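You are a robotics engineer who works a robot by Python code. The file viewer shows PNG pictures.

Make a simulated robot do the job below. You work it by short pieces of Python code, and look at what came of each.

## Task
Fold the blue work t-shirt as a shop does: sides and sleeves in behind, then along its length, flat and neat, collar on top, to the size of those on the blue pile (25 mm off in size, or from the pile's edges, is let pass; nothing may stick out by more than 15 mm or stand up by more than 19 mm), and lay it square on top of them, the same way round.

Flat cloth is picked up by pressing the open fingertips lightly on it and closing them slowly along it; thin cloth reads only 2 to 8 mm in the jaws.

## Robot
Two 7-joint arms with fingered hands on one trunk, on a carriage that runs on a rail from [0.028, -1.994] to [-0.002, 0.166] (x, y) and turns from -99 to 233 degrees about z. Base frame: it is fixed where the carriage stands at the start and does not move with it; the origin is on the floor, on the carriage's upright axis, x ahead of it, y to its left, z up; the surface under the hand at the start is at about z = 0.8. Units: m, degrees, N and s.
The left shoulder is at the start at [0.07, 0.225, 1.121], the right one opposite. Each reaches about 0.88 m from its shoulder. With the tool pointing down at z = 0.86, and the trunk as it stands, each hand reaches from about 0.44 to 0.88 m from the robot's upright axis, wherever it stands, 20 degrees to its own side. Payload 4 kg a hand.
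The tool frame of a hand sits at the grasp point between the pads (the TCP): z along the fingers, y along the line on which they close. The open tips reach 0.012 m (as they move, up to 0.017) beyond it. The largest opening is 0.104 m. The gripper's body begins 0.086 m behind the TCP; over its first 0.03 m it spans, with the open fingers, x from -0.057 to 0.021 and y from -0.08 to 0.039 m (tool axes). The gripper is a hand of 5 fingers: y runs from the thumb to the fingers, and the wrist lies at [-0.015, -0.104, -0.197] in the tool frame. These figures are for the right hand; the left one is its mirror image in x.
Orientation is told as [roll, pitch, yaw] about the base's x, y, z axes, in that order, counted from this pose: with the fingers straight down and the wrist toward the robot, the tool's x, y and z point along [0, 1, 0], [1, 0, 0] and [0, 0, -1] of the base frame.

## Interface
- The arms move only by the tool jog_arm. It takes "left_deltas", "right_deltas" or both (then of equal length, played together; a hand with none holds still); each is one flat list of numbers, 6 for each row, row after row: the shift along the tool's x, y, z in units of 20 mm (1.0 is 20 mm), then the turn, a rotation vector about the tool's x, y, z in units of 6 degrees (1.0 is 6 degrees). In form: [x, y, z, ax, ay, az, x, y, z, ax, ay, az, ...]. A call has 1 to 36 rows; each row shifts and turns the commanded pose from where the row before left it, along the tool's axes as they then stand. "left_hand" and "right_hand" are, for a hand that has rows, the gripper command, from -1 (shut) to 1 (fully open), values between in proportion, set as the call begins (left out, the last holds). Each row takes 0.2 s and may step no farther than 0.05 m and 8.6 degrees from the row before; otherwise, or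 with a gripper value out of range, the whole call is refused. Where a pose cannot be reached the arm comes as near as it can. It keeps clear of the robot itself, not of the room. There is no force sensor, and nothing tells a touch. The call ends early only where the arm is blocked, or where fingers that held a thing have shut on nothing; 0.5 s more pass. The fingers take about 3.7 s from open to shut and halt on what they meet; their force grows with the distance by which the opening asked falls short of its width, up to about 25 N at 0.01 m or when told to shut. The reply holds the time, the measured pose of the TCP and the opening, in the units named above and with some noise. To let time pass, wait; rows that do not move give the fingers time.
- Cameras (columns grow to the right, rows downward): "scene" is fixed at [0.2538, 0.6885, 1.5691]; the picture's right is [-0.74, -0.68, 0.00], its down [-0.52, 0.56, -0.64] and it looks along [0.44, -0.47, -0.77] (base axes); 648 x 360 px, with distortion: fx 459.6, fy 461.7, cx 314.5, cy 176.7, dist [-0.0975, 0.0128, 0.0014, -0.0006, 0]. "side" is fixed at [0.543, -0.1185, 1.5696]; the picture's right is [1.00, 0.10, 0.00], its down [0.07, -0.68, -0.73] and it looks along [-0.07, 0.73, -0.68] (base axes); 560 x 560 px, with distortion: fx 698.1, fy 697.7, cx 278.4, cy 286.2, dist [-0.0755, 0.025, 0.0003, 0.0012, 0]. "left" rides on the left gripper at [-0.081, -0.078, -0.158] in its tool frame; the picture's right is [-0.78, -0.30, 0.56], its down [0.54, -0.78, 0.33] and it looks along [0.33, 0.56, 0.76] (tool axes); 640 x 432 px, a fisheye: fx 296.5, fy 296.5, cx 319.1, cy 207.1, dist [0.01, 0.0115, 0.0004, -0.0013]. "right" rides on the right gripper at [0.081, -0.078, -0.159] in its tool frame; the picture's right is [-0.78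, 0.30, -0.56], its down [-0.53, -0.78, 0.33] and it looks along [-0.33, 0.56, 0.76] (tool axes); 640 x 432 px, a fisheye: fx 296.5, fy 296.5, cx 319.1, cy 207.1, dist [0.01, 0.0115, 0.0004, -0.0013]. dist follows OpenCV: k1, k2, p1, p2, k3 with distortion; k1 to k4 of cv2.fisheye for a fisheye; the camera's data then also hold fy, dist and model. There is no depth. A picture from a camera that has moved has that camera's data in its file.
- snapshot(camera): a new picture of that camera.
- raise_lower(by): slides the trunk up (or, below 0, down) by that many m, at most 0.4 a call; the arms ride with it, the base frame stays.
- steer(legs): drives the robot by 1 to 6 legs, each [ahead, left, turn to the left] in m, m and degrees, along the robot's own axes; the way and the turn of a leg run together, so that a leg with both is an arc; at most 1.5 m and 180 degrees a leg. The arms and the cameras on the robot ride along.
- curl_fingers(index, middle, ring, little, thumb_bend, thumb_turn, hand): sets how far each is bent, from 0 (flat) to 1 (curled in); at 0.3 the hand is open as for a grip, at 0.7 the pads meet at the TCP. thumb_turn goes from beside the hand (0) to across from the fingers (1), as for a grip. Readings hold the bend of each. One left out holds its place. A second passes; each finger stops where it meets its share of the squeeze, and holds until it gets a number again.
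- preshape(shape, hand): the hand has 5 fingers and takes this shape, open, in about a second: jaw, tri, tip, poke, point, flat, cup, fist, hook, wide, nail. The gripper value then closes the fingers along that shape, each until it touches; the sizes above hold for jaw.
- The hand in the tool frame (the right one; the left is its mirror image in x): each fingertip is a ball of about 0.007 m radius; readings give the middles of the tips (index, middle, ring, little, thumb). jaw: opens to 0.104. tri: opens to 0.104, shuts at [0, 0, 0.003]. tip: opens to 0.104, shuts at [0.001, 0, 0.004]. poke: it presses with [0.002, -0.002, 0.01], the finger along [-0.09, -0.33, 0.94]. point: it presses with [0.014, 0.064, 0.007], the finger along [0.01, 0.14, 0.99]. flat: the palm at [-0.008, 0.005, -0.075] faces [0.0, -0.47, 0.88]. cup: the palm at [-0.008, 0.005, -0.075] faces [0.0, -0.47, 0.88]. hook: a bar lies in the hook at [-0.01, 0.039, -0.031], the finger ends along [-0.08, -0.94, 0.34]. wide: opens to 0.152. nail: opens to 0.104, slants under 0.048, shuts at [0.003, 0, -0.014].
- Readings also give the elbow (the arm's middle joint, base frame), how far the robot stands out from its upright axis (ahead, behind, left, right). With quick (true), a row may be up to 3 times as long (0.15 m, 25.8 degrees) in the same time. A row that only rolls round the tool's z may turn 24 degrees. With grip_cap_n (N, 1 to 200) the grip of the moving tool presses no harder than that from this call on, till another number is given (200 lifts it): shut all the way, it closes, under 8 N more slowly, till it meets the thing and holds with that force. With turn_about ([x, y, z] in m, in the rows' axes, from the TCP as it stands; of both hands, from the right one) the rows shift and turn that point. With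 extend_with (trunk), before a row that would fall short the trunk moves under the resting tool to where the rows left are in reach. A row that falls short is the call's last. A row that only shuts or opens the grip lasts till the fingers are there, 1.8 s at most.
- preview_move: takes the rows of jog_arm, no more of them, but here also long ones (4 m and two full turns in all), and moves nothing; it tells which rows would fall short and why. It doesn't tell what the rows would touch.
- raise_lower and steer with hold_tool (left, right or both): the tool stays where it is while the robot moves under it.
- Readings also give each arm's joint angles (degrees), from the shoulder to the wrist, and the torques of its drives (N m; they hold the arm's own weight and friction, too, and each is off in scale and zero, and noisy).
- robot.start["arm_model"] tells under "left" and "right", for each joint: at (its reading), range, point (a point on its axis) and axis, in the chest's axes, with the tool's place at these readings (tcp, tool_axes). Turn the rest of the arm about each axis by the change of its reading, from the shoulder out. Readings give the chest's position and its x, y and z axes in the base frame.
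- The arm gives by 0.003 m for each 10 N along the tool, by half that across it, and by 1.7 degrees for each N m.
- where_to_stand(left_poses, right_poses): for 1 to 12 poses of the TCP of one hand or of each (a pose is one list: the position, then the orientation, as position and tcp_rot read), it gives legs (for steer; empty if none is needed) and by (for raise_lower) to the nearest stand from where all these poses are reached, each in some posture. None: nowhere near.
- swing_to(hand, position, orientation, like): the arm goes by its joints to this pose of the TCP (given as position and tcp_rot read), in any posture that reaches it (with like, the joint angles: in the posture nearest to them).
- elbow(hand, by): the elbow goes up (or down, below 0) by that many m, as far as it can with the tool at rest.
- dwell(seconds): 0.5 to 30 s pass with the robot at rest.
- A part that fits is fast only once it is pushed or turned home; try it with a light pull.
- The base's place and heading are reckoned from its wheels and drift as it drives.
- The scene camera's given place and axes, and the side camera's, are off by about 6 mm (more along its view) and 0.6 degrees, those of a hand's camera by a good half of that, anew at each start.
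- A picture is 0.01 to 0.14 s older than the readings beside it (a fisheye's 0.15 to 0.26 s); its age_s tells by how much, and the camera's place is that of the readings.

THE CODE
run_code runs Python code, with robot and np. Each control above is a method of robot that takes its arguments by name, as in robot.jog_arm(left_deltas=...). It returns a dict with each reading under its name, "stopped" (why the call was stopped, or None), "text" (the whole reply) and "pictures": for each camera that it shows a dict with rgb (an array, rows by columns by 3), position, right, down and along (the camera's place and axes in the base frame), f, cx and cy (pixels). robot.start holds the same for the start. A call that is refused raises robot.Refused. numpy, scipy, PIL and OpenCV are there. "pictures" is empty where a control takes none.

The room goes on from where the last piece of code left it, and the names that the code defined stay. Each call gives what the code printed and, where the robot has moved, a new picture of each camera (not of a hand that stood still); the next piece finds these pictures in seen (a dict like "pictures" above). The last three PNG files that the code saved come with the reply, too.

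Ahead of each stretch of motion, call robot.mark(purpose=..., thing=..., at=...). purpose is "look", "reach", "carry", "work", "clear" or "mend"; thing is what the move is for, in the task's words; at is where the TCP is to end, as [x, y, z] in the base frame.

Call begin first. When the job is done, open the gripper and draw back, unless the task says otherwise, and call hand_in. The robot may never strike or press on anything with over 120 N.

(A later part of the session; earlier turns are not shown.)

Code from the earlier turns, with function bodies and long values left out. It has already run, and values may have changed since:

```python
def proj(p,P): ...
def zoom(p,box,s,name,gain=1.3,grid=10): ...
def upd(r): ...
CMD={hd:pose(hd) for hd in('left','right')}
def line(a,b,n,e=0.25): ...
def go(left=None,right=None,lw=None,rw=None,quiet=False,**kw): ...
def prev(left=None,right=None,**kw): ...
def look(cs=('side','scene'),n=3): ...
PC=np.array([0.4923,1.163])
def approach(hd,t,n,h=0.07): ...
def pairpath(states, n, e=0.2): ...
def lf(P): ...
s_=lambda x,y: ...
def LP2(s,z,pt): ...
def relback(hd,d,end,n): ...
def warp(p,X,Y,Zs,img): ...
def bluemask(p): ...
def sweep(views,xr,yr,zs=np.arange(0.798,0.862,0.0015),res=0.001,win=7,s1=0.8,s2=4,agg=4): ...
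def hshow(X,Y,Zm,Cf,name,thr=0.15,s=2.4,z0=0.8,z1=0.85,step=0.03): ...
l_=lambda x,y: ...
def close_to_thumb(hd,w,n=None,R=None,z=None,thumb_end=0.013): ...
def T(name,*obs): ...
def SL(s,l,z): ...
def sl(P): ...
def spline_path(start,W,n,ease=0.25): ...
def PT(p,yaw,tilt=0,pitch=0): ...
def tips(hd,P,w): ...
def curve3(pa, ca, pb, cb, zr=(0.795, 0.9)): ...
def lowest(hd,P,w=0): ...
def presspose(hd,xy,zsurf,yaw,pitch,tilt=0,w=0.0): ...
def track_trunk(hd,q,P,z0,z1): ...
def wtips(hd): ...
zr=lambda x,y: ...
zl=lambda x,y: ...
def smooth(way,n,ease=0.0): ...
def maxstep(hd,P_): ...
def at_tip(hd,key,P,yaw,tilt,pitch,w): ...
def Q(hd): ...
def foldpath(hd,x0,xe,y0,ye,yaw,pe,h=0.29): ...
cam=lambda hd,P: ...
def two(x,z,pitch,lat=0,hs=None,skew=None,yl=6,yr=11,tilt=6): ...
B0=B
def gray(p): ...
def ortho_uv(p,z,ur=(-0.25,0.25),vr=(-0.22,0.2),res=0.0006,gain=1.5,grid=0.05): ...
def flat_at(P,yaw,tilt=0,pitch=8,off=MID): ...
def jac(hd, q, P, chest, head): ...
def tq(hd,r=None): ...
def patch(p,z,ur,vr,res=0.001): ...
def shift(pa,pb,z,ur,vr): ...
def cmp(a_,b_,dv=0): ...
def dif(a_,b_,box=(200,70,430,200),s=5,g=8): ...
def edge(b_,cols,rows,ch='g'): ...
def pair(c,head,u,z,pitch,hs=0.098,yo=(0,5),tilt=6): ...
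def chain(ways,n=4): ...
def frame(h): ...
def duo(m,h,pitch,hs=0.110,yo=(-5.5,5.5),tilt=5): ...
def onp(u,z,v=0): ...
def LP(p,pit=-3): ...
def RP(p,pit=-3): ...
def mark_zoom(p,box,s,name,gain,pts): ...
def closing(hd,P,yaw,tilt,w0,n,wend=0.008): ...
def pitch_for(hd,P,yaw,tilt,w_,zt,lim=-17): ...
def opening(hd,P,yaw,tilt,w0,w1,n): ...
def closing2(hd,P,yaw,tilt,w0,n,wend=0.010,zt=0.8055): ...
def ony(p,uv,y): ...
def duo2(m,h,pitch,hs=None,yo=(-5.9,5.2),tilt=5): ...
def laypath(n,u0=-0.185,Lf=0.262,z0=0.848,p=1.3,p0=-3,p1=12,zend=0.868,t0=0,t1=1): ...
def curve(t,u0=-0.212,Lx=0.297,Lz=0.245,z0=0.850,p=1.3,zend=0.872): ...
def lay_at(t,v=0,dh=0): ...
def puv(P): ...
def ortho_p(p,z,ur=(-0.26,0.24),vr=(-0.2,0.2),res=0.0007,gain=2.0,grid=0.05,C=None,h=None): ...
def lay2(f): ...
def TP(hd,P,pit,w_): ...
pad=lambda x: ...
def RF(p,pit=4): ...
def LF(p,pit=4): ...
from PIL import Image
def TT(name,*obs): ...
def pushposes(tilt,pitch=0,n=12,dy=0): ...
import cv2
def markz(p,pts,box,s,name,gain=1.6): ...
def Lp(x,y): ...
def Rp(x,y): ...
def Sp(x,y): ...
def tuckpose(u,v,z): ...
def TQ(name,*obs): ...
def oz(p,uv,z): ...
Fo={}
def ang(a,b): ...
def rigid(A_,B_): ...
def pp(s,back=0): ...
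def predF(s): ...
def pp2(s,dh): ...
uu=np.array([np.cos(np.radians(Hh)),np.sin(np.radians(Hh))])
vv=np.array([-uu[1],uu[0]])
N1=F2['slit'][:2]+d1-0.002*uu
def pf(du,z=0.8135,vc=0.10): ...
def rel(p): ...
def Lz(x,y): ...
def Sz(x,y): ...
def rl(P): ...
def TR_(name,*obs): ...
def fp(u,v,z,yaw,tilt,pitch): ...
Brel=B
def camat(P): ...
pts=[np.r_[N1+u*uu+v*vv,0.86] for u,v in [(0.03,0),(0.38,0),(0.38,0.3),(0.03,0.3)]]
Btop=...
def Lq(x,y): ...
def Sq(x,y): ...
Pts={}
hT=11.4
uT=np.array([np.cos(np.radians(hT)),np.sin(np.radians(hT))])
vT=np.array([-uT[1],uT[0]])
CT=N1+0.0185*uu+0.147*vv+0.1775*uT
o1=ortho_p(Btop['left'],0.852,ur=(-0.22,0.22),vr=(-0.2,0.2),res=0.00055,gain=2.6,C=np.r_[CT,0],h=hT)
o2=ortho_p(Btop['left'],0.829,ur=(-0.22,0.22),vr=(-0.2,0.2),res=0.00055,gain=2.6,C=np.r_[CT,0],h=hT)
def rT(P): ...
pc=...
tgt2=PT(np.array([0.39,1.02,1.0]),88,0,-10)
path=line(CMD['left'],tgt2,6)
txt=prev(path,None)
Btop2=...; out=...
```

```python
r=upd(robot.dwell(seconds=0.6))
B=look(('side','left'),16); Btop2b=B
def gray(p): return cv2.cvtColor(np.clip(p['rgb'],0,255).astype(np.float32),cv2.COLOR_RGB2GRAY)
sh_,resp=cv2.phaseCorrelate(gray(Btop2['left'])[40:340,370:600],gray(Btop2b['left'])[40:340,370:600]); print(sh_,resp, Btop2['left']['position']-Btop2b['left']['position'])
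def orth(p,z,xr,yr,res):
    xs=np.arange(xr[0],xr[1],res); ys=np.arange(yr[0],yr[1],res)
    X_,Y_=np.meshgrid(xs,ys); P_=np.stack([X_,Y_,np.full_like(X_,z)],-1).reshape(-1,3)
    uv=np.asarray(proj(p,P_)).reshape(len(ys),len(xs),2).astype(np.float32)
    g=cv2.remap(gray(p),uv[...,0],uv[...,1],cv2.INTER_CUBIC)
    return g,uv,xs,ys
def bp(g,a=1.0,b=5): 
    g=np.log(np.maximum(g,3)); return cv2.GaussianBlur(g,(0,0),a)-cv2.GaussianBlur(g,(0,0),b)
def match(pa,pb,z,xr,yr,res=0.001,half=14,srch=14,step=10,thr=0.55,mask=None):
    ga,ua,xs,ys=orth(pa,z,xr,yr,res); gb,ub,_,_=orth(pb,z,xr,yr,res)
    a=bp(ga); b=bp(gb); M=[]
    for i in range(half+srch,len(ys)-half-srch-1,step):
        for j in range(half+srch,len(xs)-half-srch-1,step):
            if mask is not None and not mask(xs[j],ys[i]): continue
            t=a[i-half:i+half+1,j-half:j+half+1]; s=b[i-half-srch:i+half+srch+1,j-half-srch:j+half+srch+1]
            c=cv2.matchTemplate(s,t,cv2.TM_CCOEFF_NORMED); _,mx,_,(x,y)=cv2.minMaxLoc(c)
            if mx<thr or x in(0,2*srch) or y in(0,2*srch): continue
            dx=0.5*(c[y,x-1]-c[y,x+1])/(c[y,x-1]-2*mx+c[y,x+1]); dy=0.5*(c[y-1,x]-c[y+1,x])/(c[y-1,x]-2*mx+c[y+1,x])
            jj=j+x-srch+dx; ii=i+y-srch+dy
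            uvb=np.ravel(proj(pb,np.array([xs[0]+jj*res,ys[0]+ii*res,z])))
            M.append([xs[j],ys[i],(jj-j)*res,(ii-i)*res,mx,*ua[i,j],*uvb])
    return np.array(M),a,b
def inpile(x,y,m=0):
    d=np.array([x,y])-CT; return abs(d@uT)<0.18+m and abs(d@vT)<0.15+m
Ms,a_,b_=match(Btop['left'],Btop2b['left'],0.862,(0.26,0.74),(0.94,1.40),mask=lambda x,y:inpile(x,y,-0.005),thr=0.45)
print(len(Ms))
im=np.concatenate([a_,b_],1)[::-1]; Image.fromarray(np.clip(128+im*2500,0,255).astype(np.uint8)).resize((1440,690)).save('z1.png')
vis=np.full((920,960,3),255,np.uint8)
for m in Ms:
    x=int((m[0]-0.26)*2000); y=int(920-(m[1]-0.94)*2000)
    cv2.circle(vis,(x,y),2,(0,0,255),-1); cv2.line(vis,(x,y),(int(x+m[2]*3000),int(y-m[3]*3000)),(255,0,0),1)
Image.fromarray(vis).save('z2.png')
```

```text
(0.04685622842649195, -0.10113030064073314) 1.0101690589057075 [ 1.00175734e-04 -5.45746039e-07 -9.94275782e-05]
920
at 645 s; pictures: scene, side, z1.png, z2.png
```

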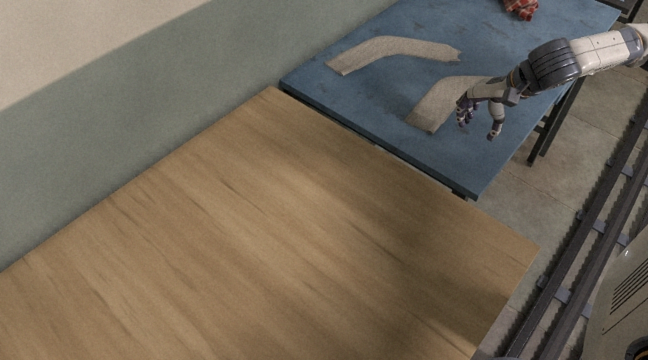

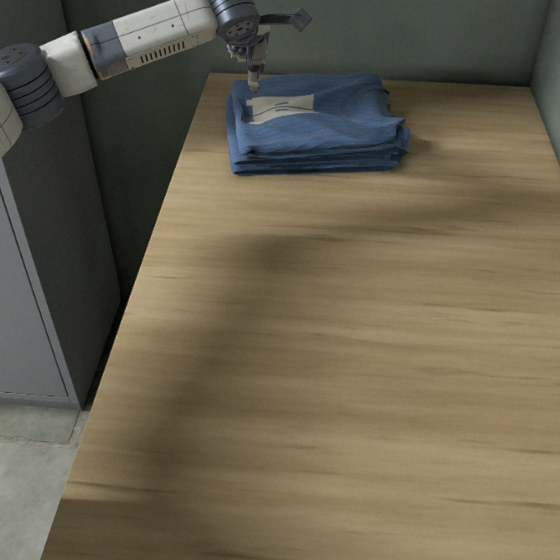

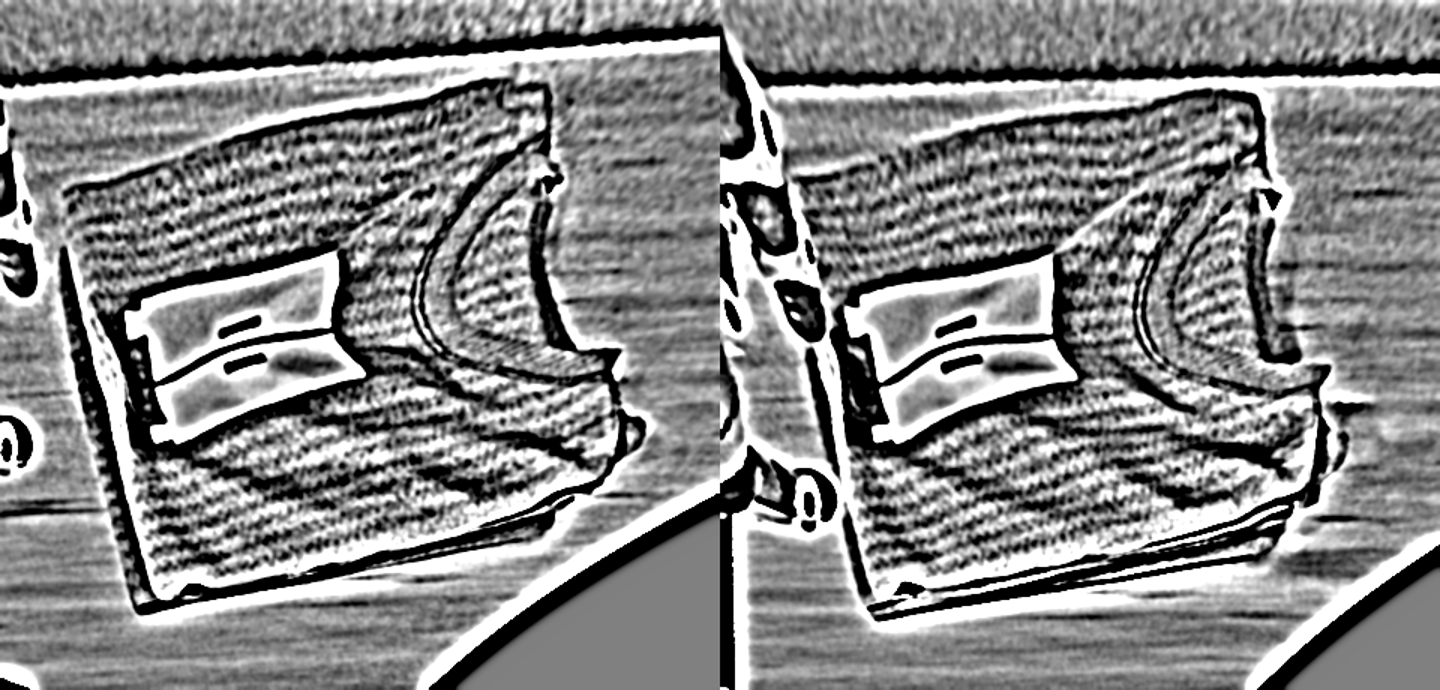

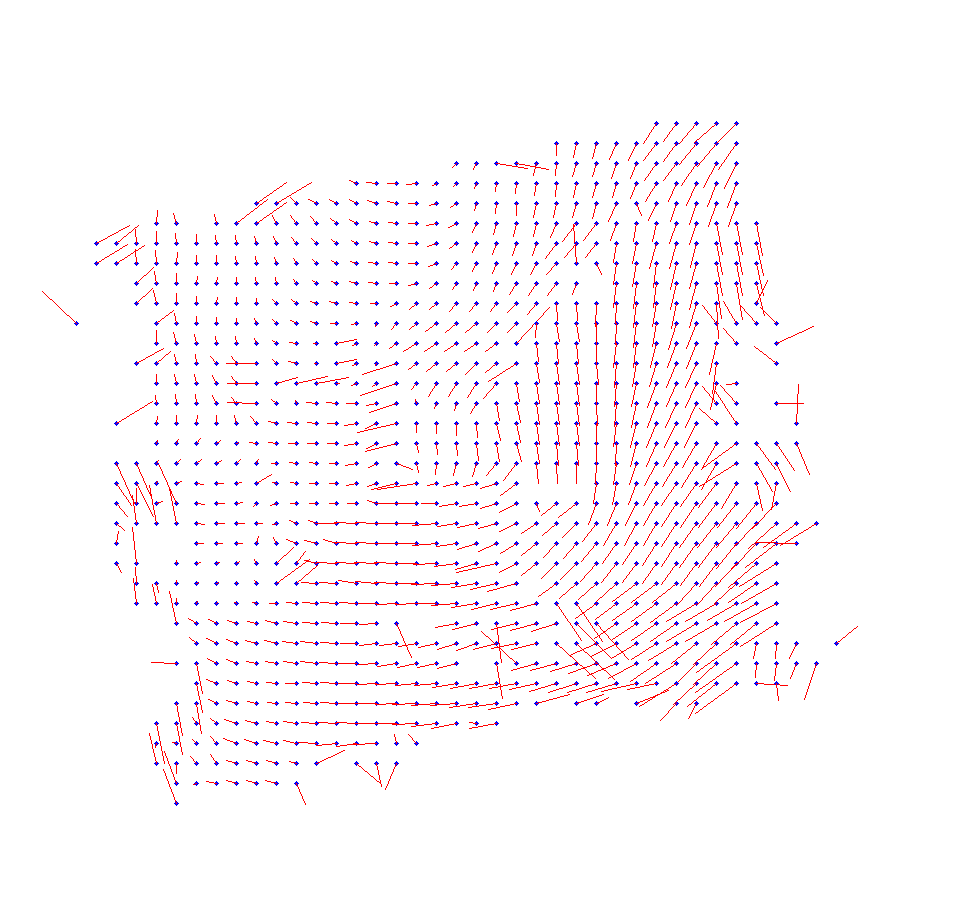

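```python
from scipy.optimize import least_squares
from scipy.spatial.transform import Rotation as Rot
def rays(p,uv):
    uv=np.asarray(uv,float).reshape(-1,1,2)
    K_=np.array([[296.5,0,319.1],[0,296.5,207.1],[0,0,1]]); D_=np.array([0.01,0.0115,0.0004,-0.0013])
    x=(uv[:,0,0]-319.1)/296.5; y=(uv[:,0,1]-207.1)/296.5; rd=np.hypot(x,y); th=rd.copy()
    for _ in range(8): th=rd/(1+D_[0]*th**2+D_[1]*th**4+D_[2]*th**6+D_[3]*th**8)
    d=np.stack([np.sin(th)*x/rd,np.sin(th)*y/rd,np.cos(th)],1)
    return d@np.array([p['right'],p['down'],p['along']])
def adj(p,x):
    q=dict(p); R_=Rot.from_rotvec(x[:3]).as_matrix()
    for k in('right','down','along'): q[k]=R_@np.asarray(p[k])
    q['position']=np.asarray(p['position'])+x[3:6]; return q
def tri2(pa,ua,pb,ub):
    da=rays(pa,ua); db=rays(pb,ub); A=np.asarray(pa['position']); Bc=np.asarray(pb['position'])
    n=np.cross(da,db); nn=(n*n).sum(1); w=Bc-A
    ta=(np.cross(w,db)*n).sum(1)/nn; tb=(np.cross(w,da)*n).sum(1)/nn
    Pa=A+ta[:,None]*da; Pb=Bc+tb[:,None]*db
    return (Pa+Pb)/2,(n@w)/np.sqrt(nn)
pa0=Btop['left']; pb=Btop2b['left']
x=np.zeros(6)
for it in range(3):
    pa=adj(pa0,x)
    Ms,_,_=match(pa,pb,0.862,(0.26,0.74),(0.94,1.40),mask=lambda x_,y_:inpile(x_,y_,-0.015),thr=0.5,half=12,step=8)
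    Mt,_,_=match(pa,pb,0.7995,(0.30,0.98),(0.82,1.44),mask=lambda x_,y_:(not inpile(x_,y_,0.09)) and (x_>0.74 or y_<0.95),thr=0.55,half=22,srch=22 if it==0 else 8,step=14)
    def res(x):
        q=adj(pa0,x)
        _,e=tri2(q,Ms[:,5:7],pb,Ms[:,7:9])
        out=[e/0.0004,x[3:6]/0.002*3]
        if it>0:
            P_,e2=tri2(q,Mt[:,5:7],pb,Mt[:,7:9]); out+= [e2/0.001,(P_[:,2]-0.7995)/0.004]
        return np.concatenate(out)
    s=least_squares(res,x,loss='cauchy'); x=s.x
    P_,e=tri2(adj(pa0,x),Ms[:,5:7],pb,Ms[:,7:9]); Pt,et=tri2(adj(pa0,x),Mt[:,5:7],pb,Mt[:,7:9])
    print(it,len(Ms),len(Mt),np.round(np.degrees(x[:3]),2),np.round(x[3:],4),'med e',np.median(abs(e)),'table z',np.round(np.percentile(Pt[:,2],[10,50,90]),4))
paF=adj(pa0,x)
out=sweep([paF,pb],(0.28,0.72),(0.97,1.36),zs=np.arange(0.82,0.895,0.001),res=0.001,win=11)
hshow(*out,'z1.png',z0=0.835,z1=0.885,step=0.025)
ok=abs(e)<0.001
print(np.round(np.percentile(P_[ok,2]-0.8355,[1,5,25,50,75,95,99]),4))
```

```text
0 1299 250 [-9.55 -1.54 -7.89] [ 0.0973 -0.0405 -0.0112] med e 1.7898180413686105e-07 table z [1.1412 1.1412 1.1412]
1 162 25 [-9.45 -1.39 -7.61] [ 0.0973 -0.0404 -0.0113] med e 1.0096333441005912e-05 table z [1.1246 1.1412 1.1447]
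2 163 14 [-11.4   -3.45  -6.01] [ 0.0973 -0.0404 -0.0113] med e 1.1579503027884973e-05 table z [1.122  1.1387 1.1404]
[0.3045 0.3051 0.3056 0.3058 0.3059 0.3063 0.3073]
at 645 s; pictures: z1.png
```

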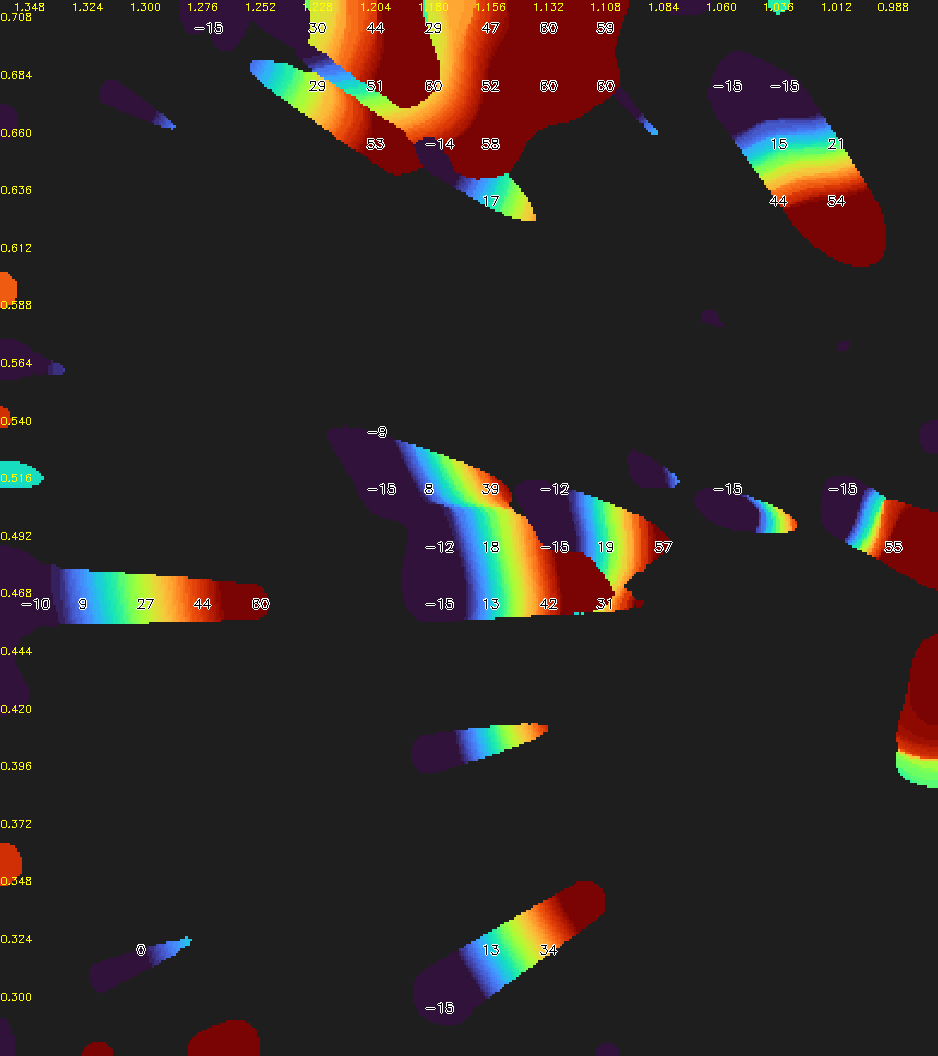

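```python
x=np.zeros(6)
lo=np.r_[-0.1*np.ones(3),-0.006*np.ones(3)]
for it in range(3):
    pa=adj(pa0,x)
    Ms,_,_=match(pa,pb,0.862,(0.26,0.74),(0.94,1.40),mask=lambda x_,y_:inpile(x_,y_,-0.015),thr=0.5,half=12,step=8)
    Mt,_,_=match(pa,pb,0.7995,(0.30,0.98),(0.82,1.44),mask=lambda x_,y_:(not inpile(x_,y_,0.09)) and (x_>0.74 or y_<0.95),thr=0.55,half=22,srch=22 if it==0 else 10,step=14)
    def rob(r_): return np.sign(r_)*np.sqrt(np.log1p(r_**2))
    def res(x):
        q=adj(pa0,x); bl=np.linalg.norm(q['position']-pb['position'])/0.106
        _,e=tri2(q,Ms[:,5:7],pb,Ms[:,7:9])
        out=[rob(e/bl/0.0004),x[3:6]/0.001]
        if it>0:
            P_,e2=tri2(q,Mt[:,5:7],pb,Mt[:,7:9]); out+= [rob(e2/0.001),rob((P_[:,2]-0.7995)/0.004)]
        return np.concatenate(out)
    s=least_squares(res,np.clip(x,lo*0.99,-lo*0.99),bounds=(lo,-lo),x_scale=np.r_[0.01*np.ones(3),0.002*np.ones(3)]); x=s.x
    P_,e=tri2(adj(pa0,x),Ms[:,5:7],pb,Ms[:,7:9]); Pt,et=tri2(adj(pa0,x),Mt[:,5:7],pb,Mt[:,7:9])
    print(it,len(Ms),len(Mt),np.round(np.degrees(x[:3]),2),np.round(x[3:],4),'med e',np.median(abs(e)),'table z',np.round(np.percentile(Pt[:,2],[10,50,90]),4))
paF=adj(pa0,x)
out=sweep([paF,pb],(0.28,0.72),(0.97,1.36),zs=np.arange(0.82,0.895,0.001),res=0.001,win=11)
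hshow(*out,'z1.png',z0=0.835,z1=0.885,step=0.025)
ok=abs(e)<0.001
print(np.round(np.percentile(P_[ok,2]-0.8355,[1,5,25,50,75,95,99]),4))
```

```text
0 1299 250 [ 0.27  0.47 -2.  ] [-0.0005 -0.0005 -0.0035] med e 0.0002417819190635307 table z [0.7638 0.8335 0.8486]
1 1308 124 [ 0.53  0.65 -1.74] [-0.0035  0.0001 -0.0044] med e 0.00023192490960984236 table z [0.7497 0.7981 0.8052]
2 1293 211 [ 0.62  0.95 -1.5 ] [-0.0027 -0.0002 -0.0039] med e 0.0002339930596835089 table z [0.7776 0.799  0.8056]
[0.0106 0.0128 0.0209 0.0267 0.0301 0.0348 0.037 ]
at 645 s; pictures: z1.png
```

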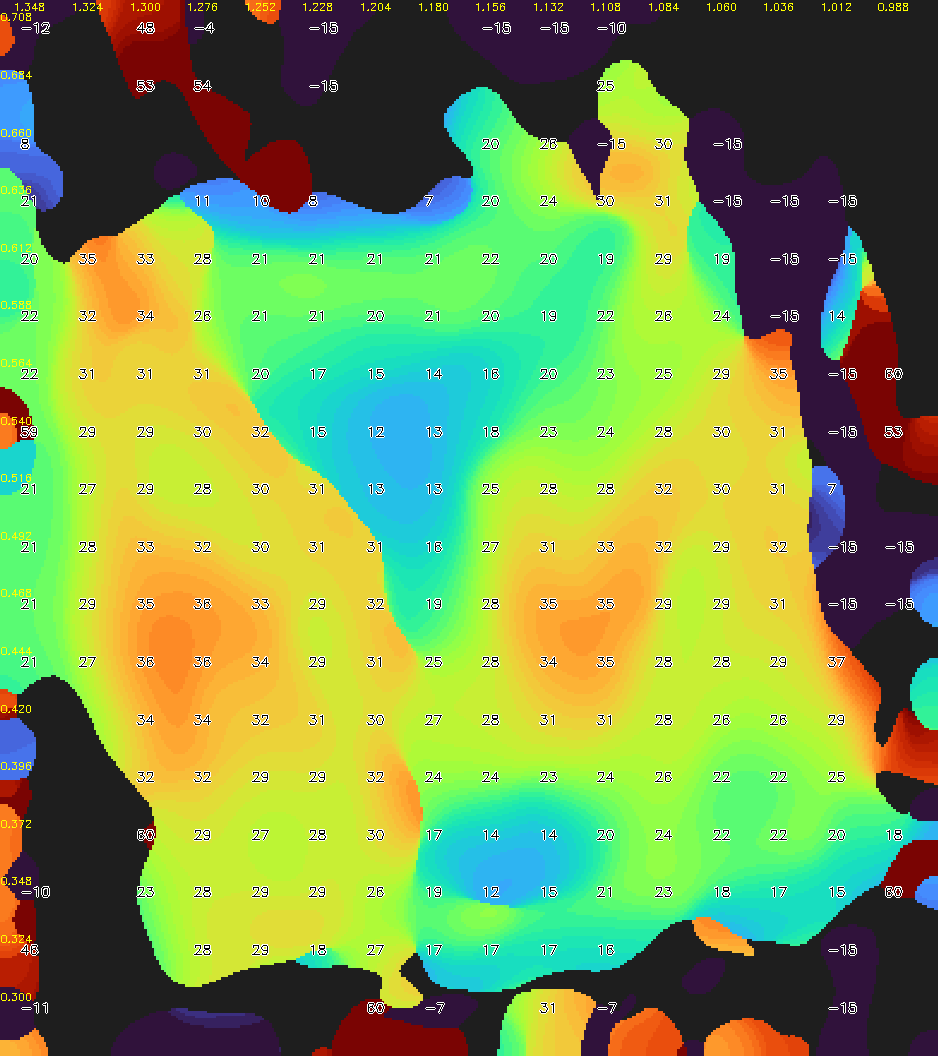

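```python
for z,n,p in [(0.856,'z1.png',paF),(0.83,'z2.png',pb)]:
    o=ortho_p(p,z,ur=(-0.22,0.22),vr=(-0.2,0.2),res=0.00055,gain=2.6,C=np.r_[CT,0],h=hT)
    Image.fromarray(np.asarray(o).astype(np.uint8)).save(n)
zoom(pb,(500,70,610,200),8,'z3.png',gain=2.8)
B['left']=paF
for nm,l,s in [('print SE',(614,407),(657,316)),('mid W',(341,622),(257,333)),
               ('collar tip R',(846,195),(1170,358)),('collar tip L',(626,137),(1079,197)),('neck R',(862,217),(1122,382)),
               ('hem top',(945,229),(1190,409)),('hem corner',(989,329),(1190,541)),('sh R',(978,298),(1108,460)),
               ('slab corner',(512,982),(146,622)),('fold corner near',(548,938),(203,567)),('fold corner far',(111,505),(137,135)),('slab far',(134,560),(100,235)),('sh L',(542,106),(990,82))]:
    import io,contextlib
    with contextlib.redirect_stdout(io.StringIO()): P,e=T(nm,('left',Lq(*l)),('side',Sq(*s)))
    print(nm,rT(P),np.round(e,4))
B['left']=pb
```

```text
print SE [ 0.011 -0.027  0.865] [0.0018 0.0018]
mid W [-0.123  0.008  0.847] [0.0022 0.0022]
collar tip R [ 0.184 -0.046  0.853] [0.0003 0.0003]
collar tip L [0.182 0.084 0.845] [0.0005 0.0005]
neck R [ 0.165 -0.063  0.857] [0.0025 0.0025]
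hem top [ 0.177 -0.099  0.864] [0.0011 0.0011]
hem corner [ 0.172 -0.129  0.83 ] [0.0045 0.0045]
sh R [ 0.144 -0.127  0.864] [0. 0.]
slab corner [-0.169 -0.138  0.828] [0.0031 0.0031]
fold corner near [-0.15  -0.139  0.848] [0.003 0.003]
fold corner far [-0.156  0.151  0.851] [0.0018 0.0018]
slab far [-0.17   0.153  0.81 ] [0.0002 0.0002]
sh L [0.152 0.113 0.877] [0.0003 0.0003]
at 645 s; pictures: z1.png, z2.png, z3.png
```

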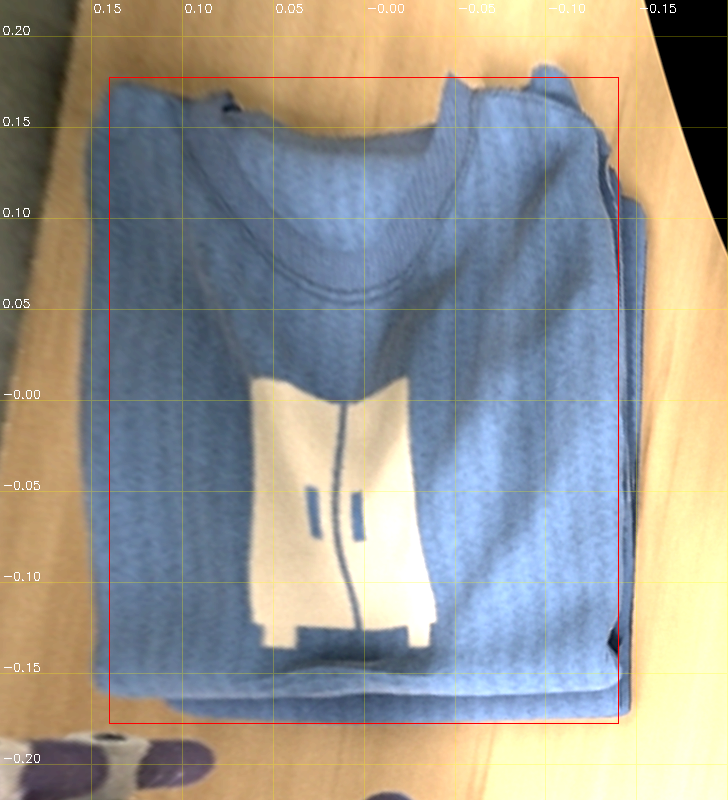

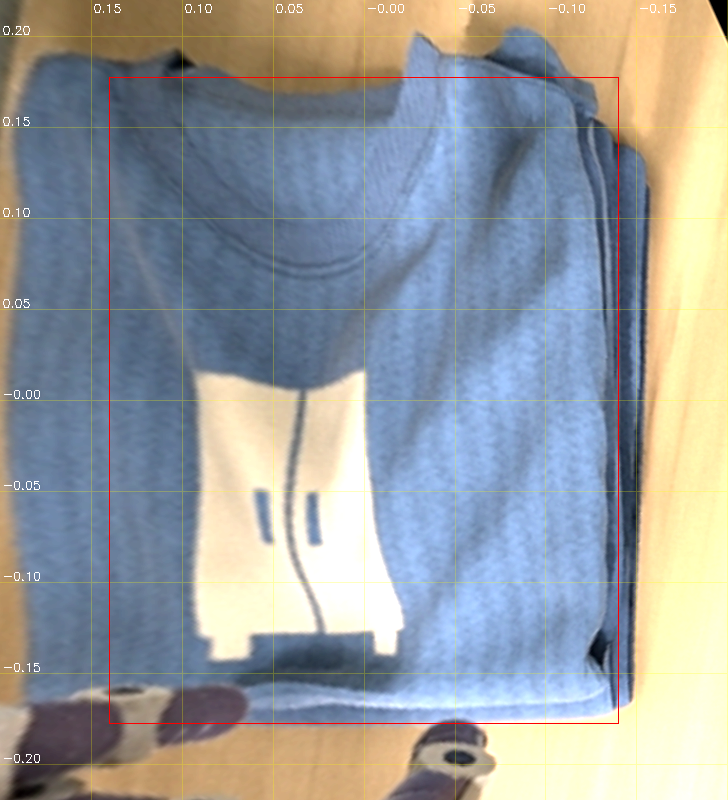

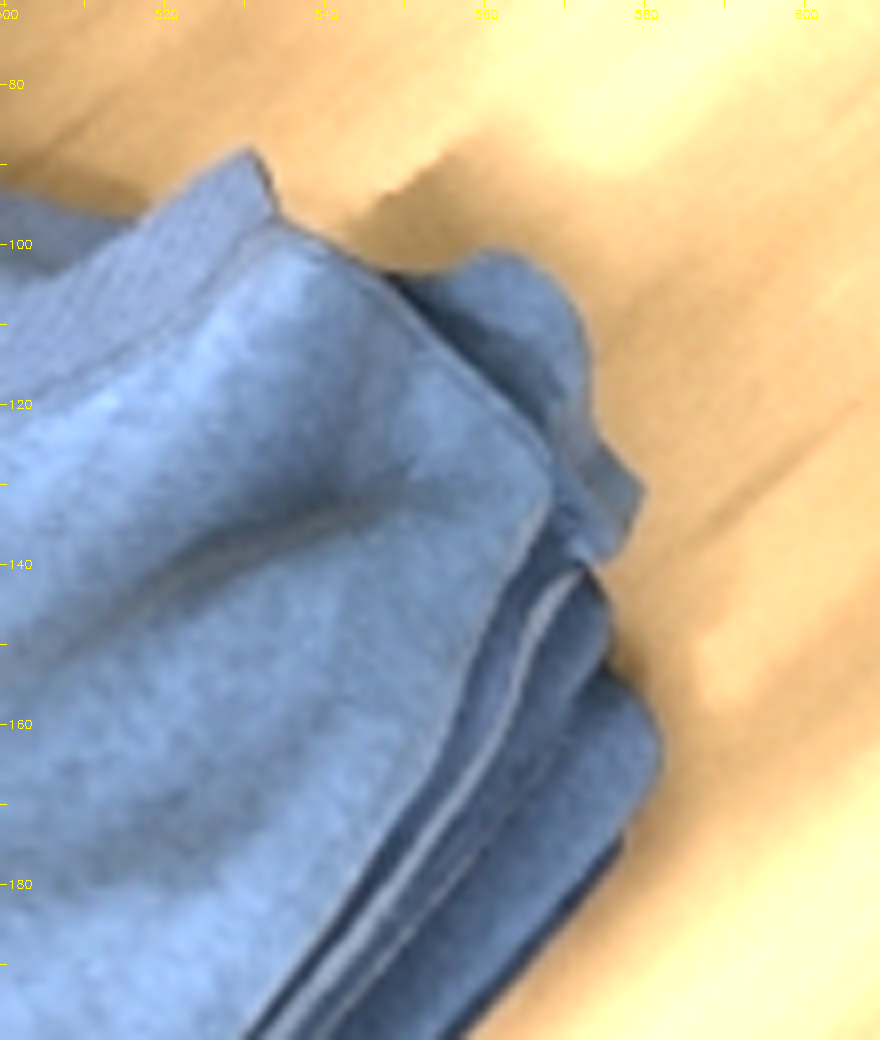

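```python
zoom(pb,(365,265,475,355),11,'z1.png',gain=3.4)
zoom(Brel['left'],(410,0,560,110),8,'z2.png',gain=3.2)
zoom(Btop2b['side'],(225,135,305,180),15,'z3.png',gain=2.4)
```

```text
at 645 s; pictures: z1.png, z2.png, z3.png
```

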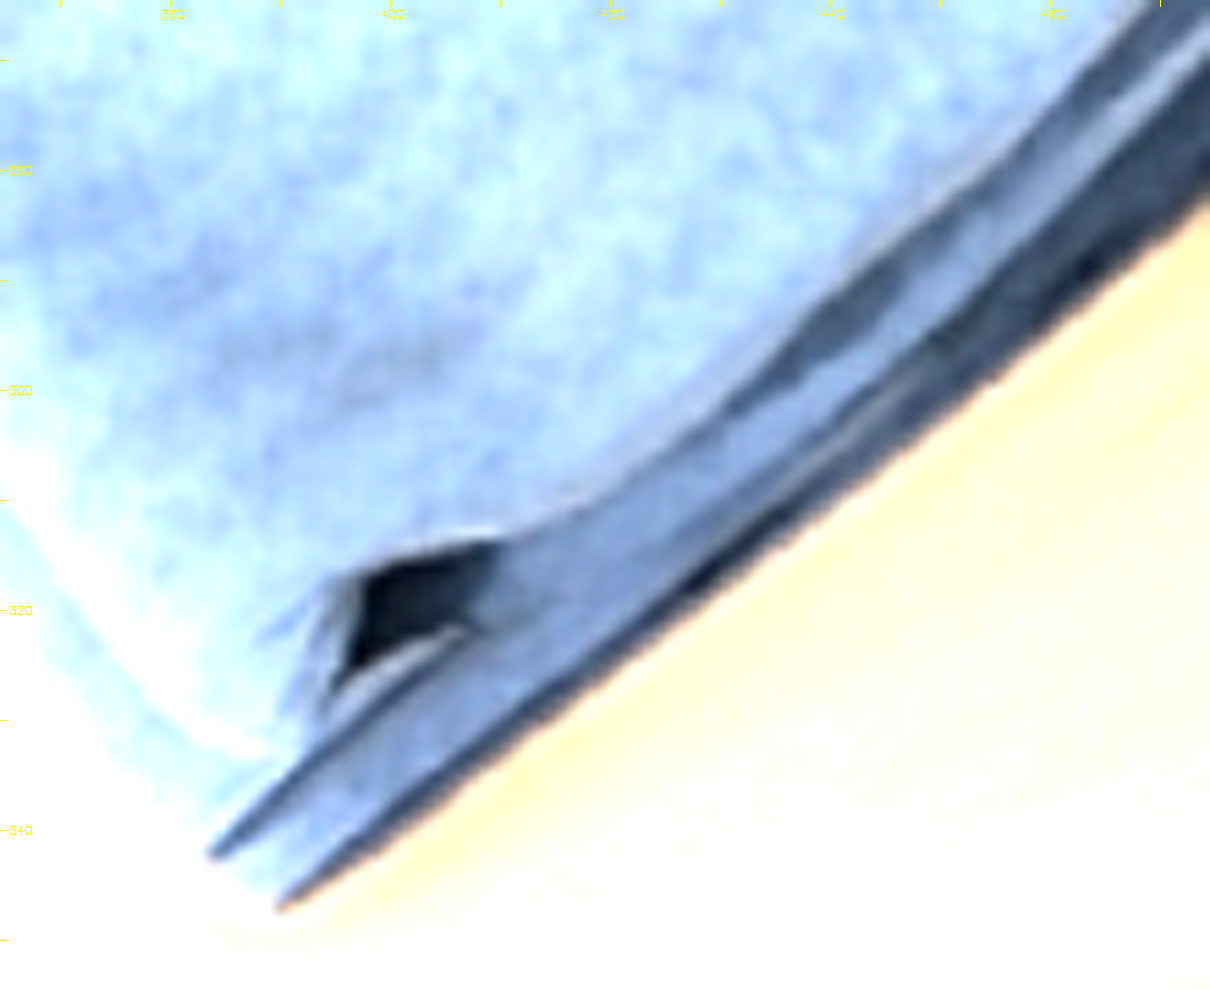

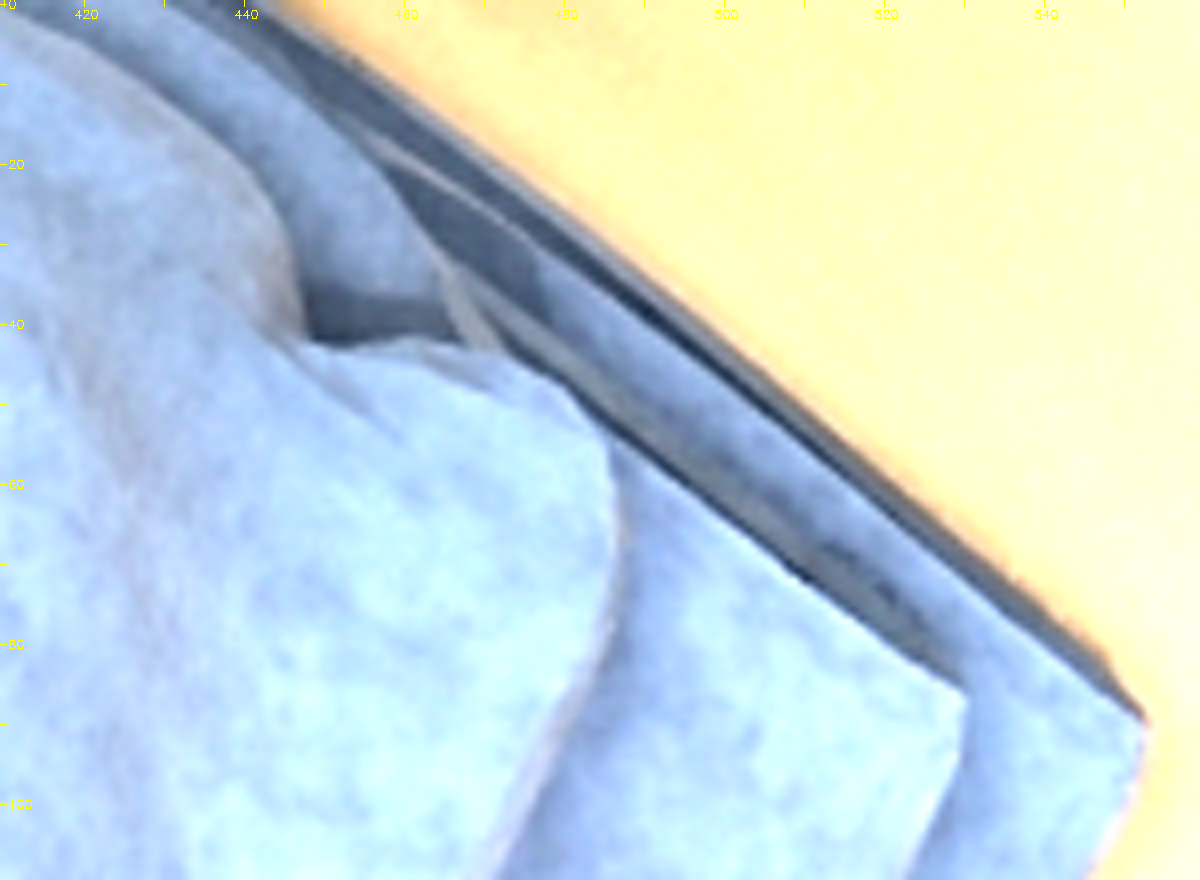

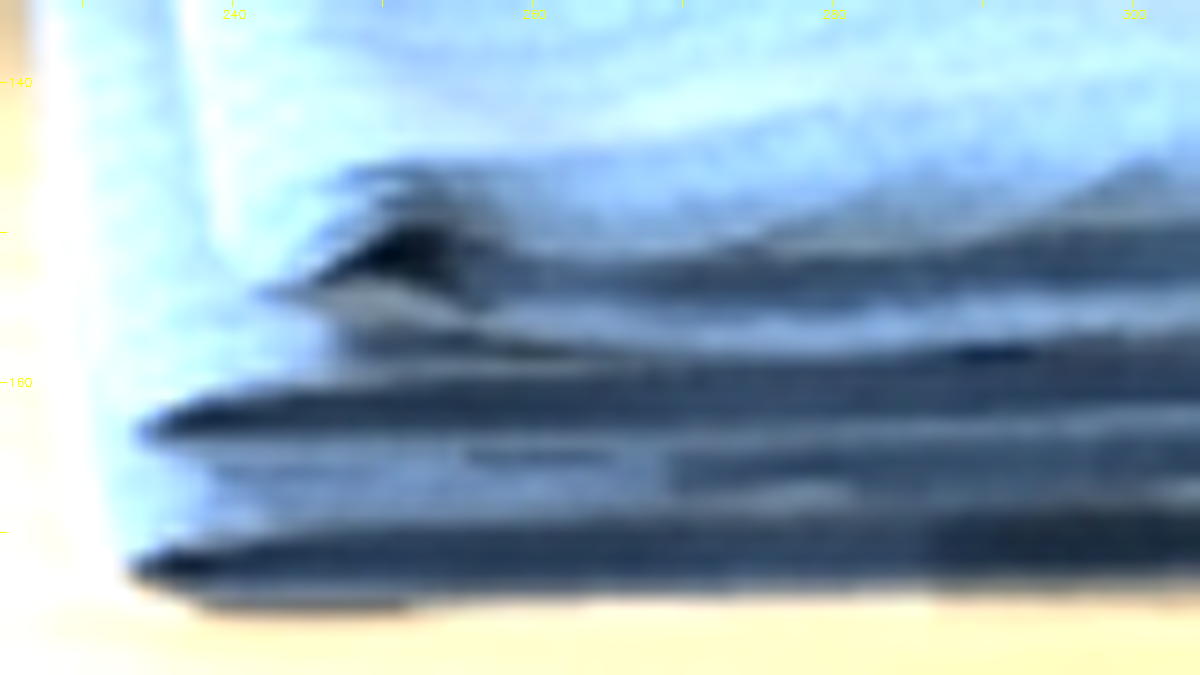

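```python
Lend=PT(np.array([0.38,0.66,1.02]),35,0,0)
Rend=PT(CMD['right'][0]+np.array([-0.02,0,0.09]),-5,0,5)
Lp_=line(CMD['left'],Lend,13); Rp_=line(CMD['right'],Rend,13)
txt=prev(Lp_,Rp_); print(txt,maxstep('left',Lp_))
if 'every' in txt:
    robot.mark(purpose='clear',thing='blue work t-shirt on the blue pile',at=[float(x) for x in Lend[0]])
    r=go(left=Lp_,right=Rp_,lw=0.104,rw=0.104)
    B=look(('side','scene','left'),8)
    markz(B['side'],[Fo[k] for k in Fo],(205,60,425,190),6,'z1.png',1.7)
    d_=np.abs(B['side']['rgb'].astype(float)-Btop2b['side']['rgb'].astype(float)).mean(2)[72:176,226:412]
    print('change on pile',d_.mean(),np.percentile(d_,99))
    print(list(B0.keys()))
    if 'scene' in B0:
        Image.fromarray(np.concatenate([np.clip(B0['scene']['rgb'],0,255),np.clip(B['scene']['rgb'],0,255)],0).astype(np.uint8)).resize((972,1080)).save('z2.png')
    else:
        Image.fromarray(np.concatenate([robot.start['pictures']['scene']['rgb'],np.clip(B['scene']['rgb'],0,255)],0).astype(np.uint8)).resize((972,1080)).save('z2.png')
```

```text
every row is in reach (np.float64(0.03438705696088724), np.float64(5.135553581760772))
t 647.9 stopped None base [0.0003, 0.1648, 7.5] chest [-0.0026, 0.1628, 1.0908]
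  left [0.3798 0.6597 1.0181] [0.6, 0.2, 34.8] err mm [-0.2 -0.3 -1.9] w 0.0972 elbow [0.015, 0.735, 1.1] q [101.2, 89.2, -76.7, 122.4, 71.3, -91.7, 56.3]
  right [ 0.45   -0.0593  1.0008] [0.0, 5.1, -4.9] err mm [ 0.5 -0.3 -0.7] w 0.0974 elbow [0.255, -0.352, 1.106] q [93.9, 72.8, -68.0, 134.9, 78.2, -98.2, 70.7]
change on pile 7.731768679349325 83.0
['side', 'left', 'right', 'scene']
at 656 s; pictures: scene, right, left, side, z1.png, z2.png
```

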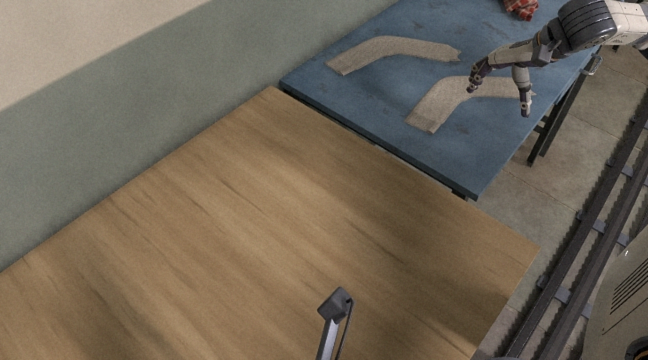

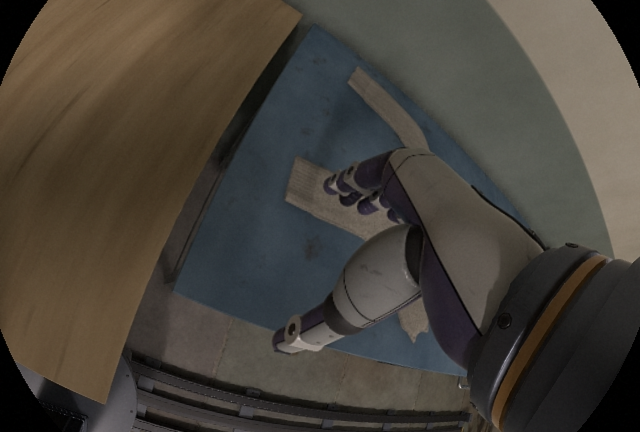

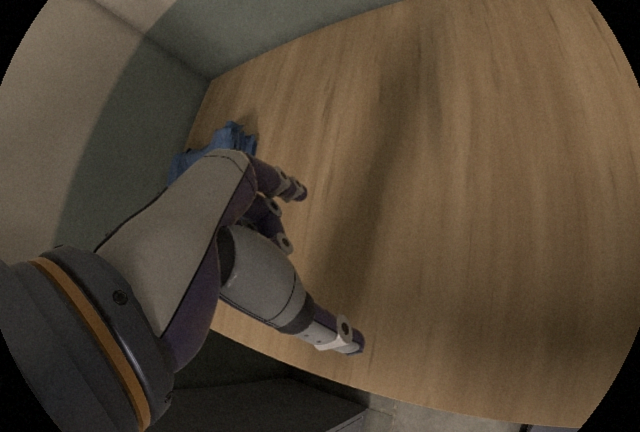

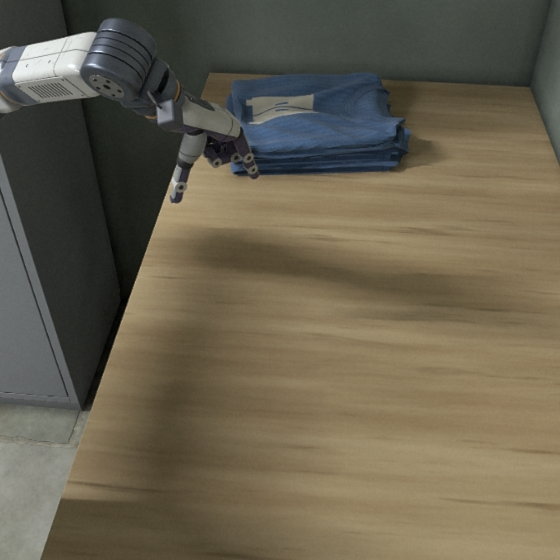

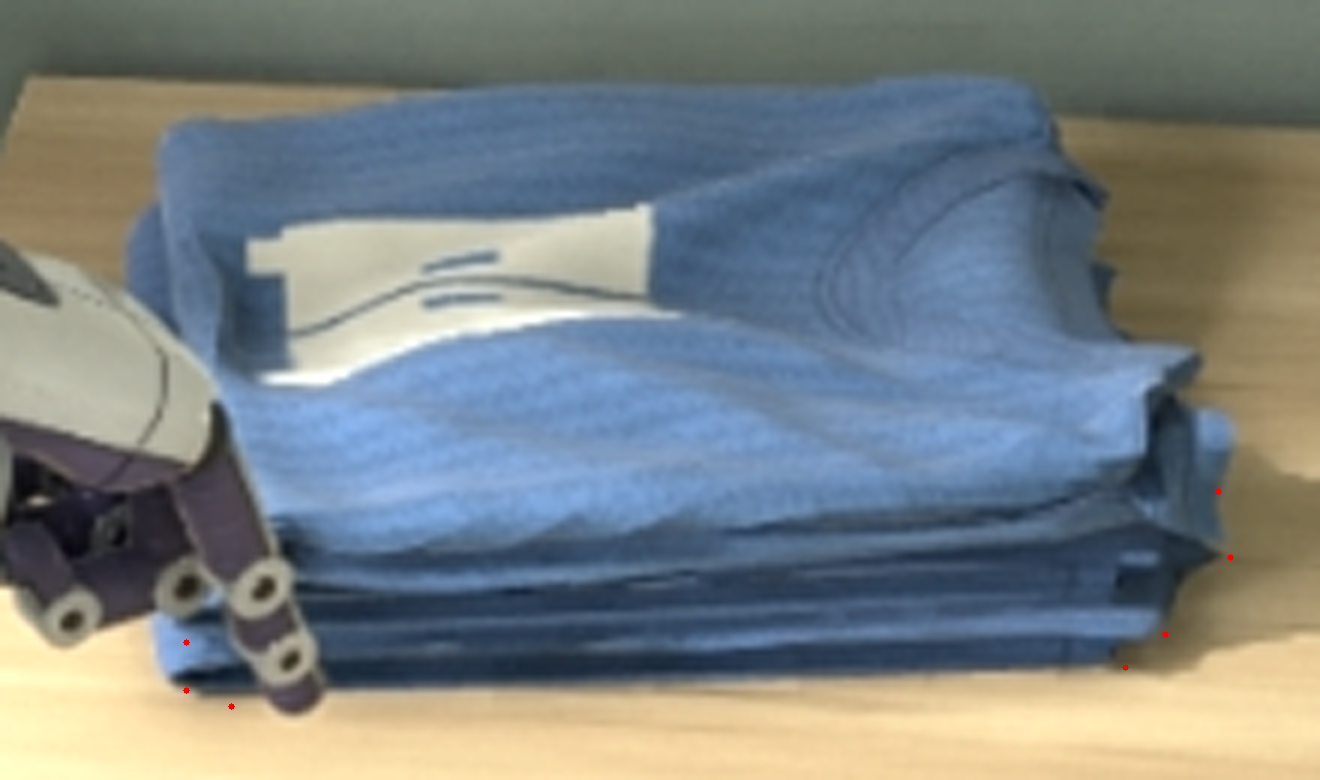

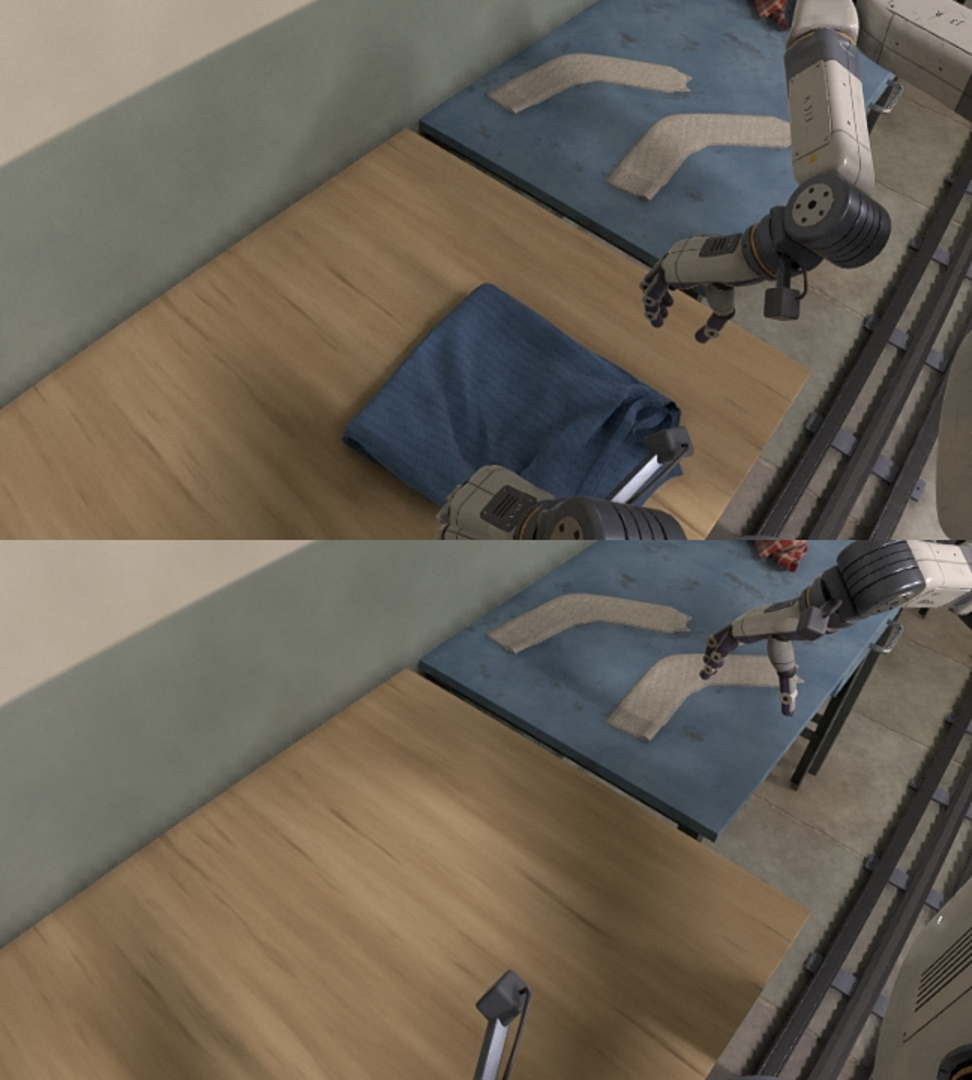

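Request:
hand_in()

```text
Handed in.
```

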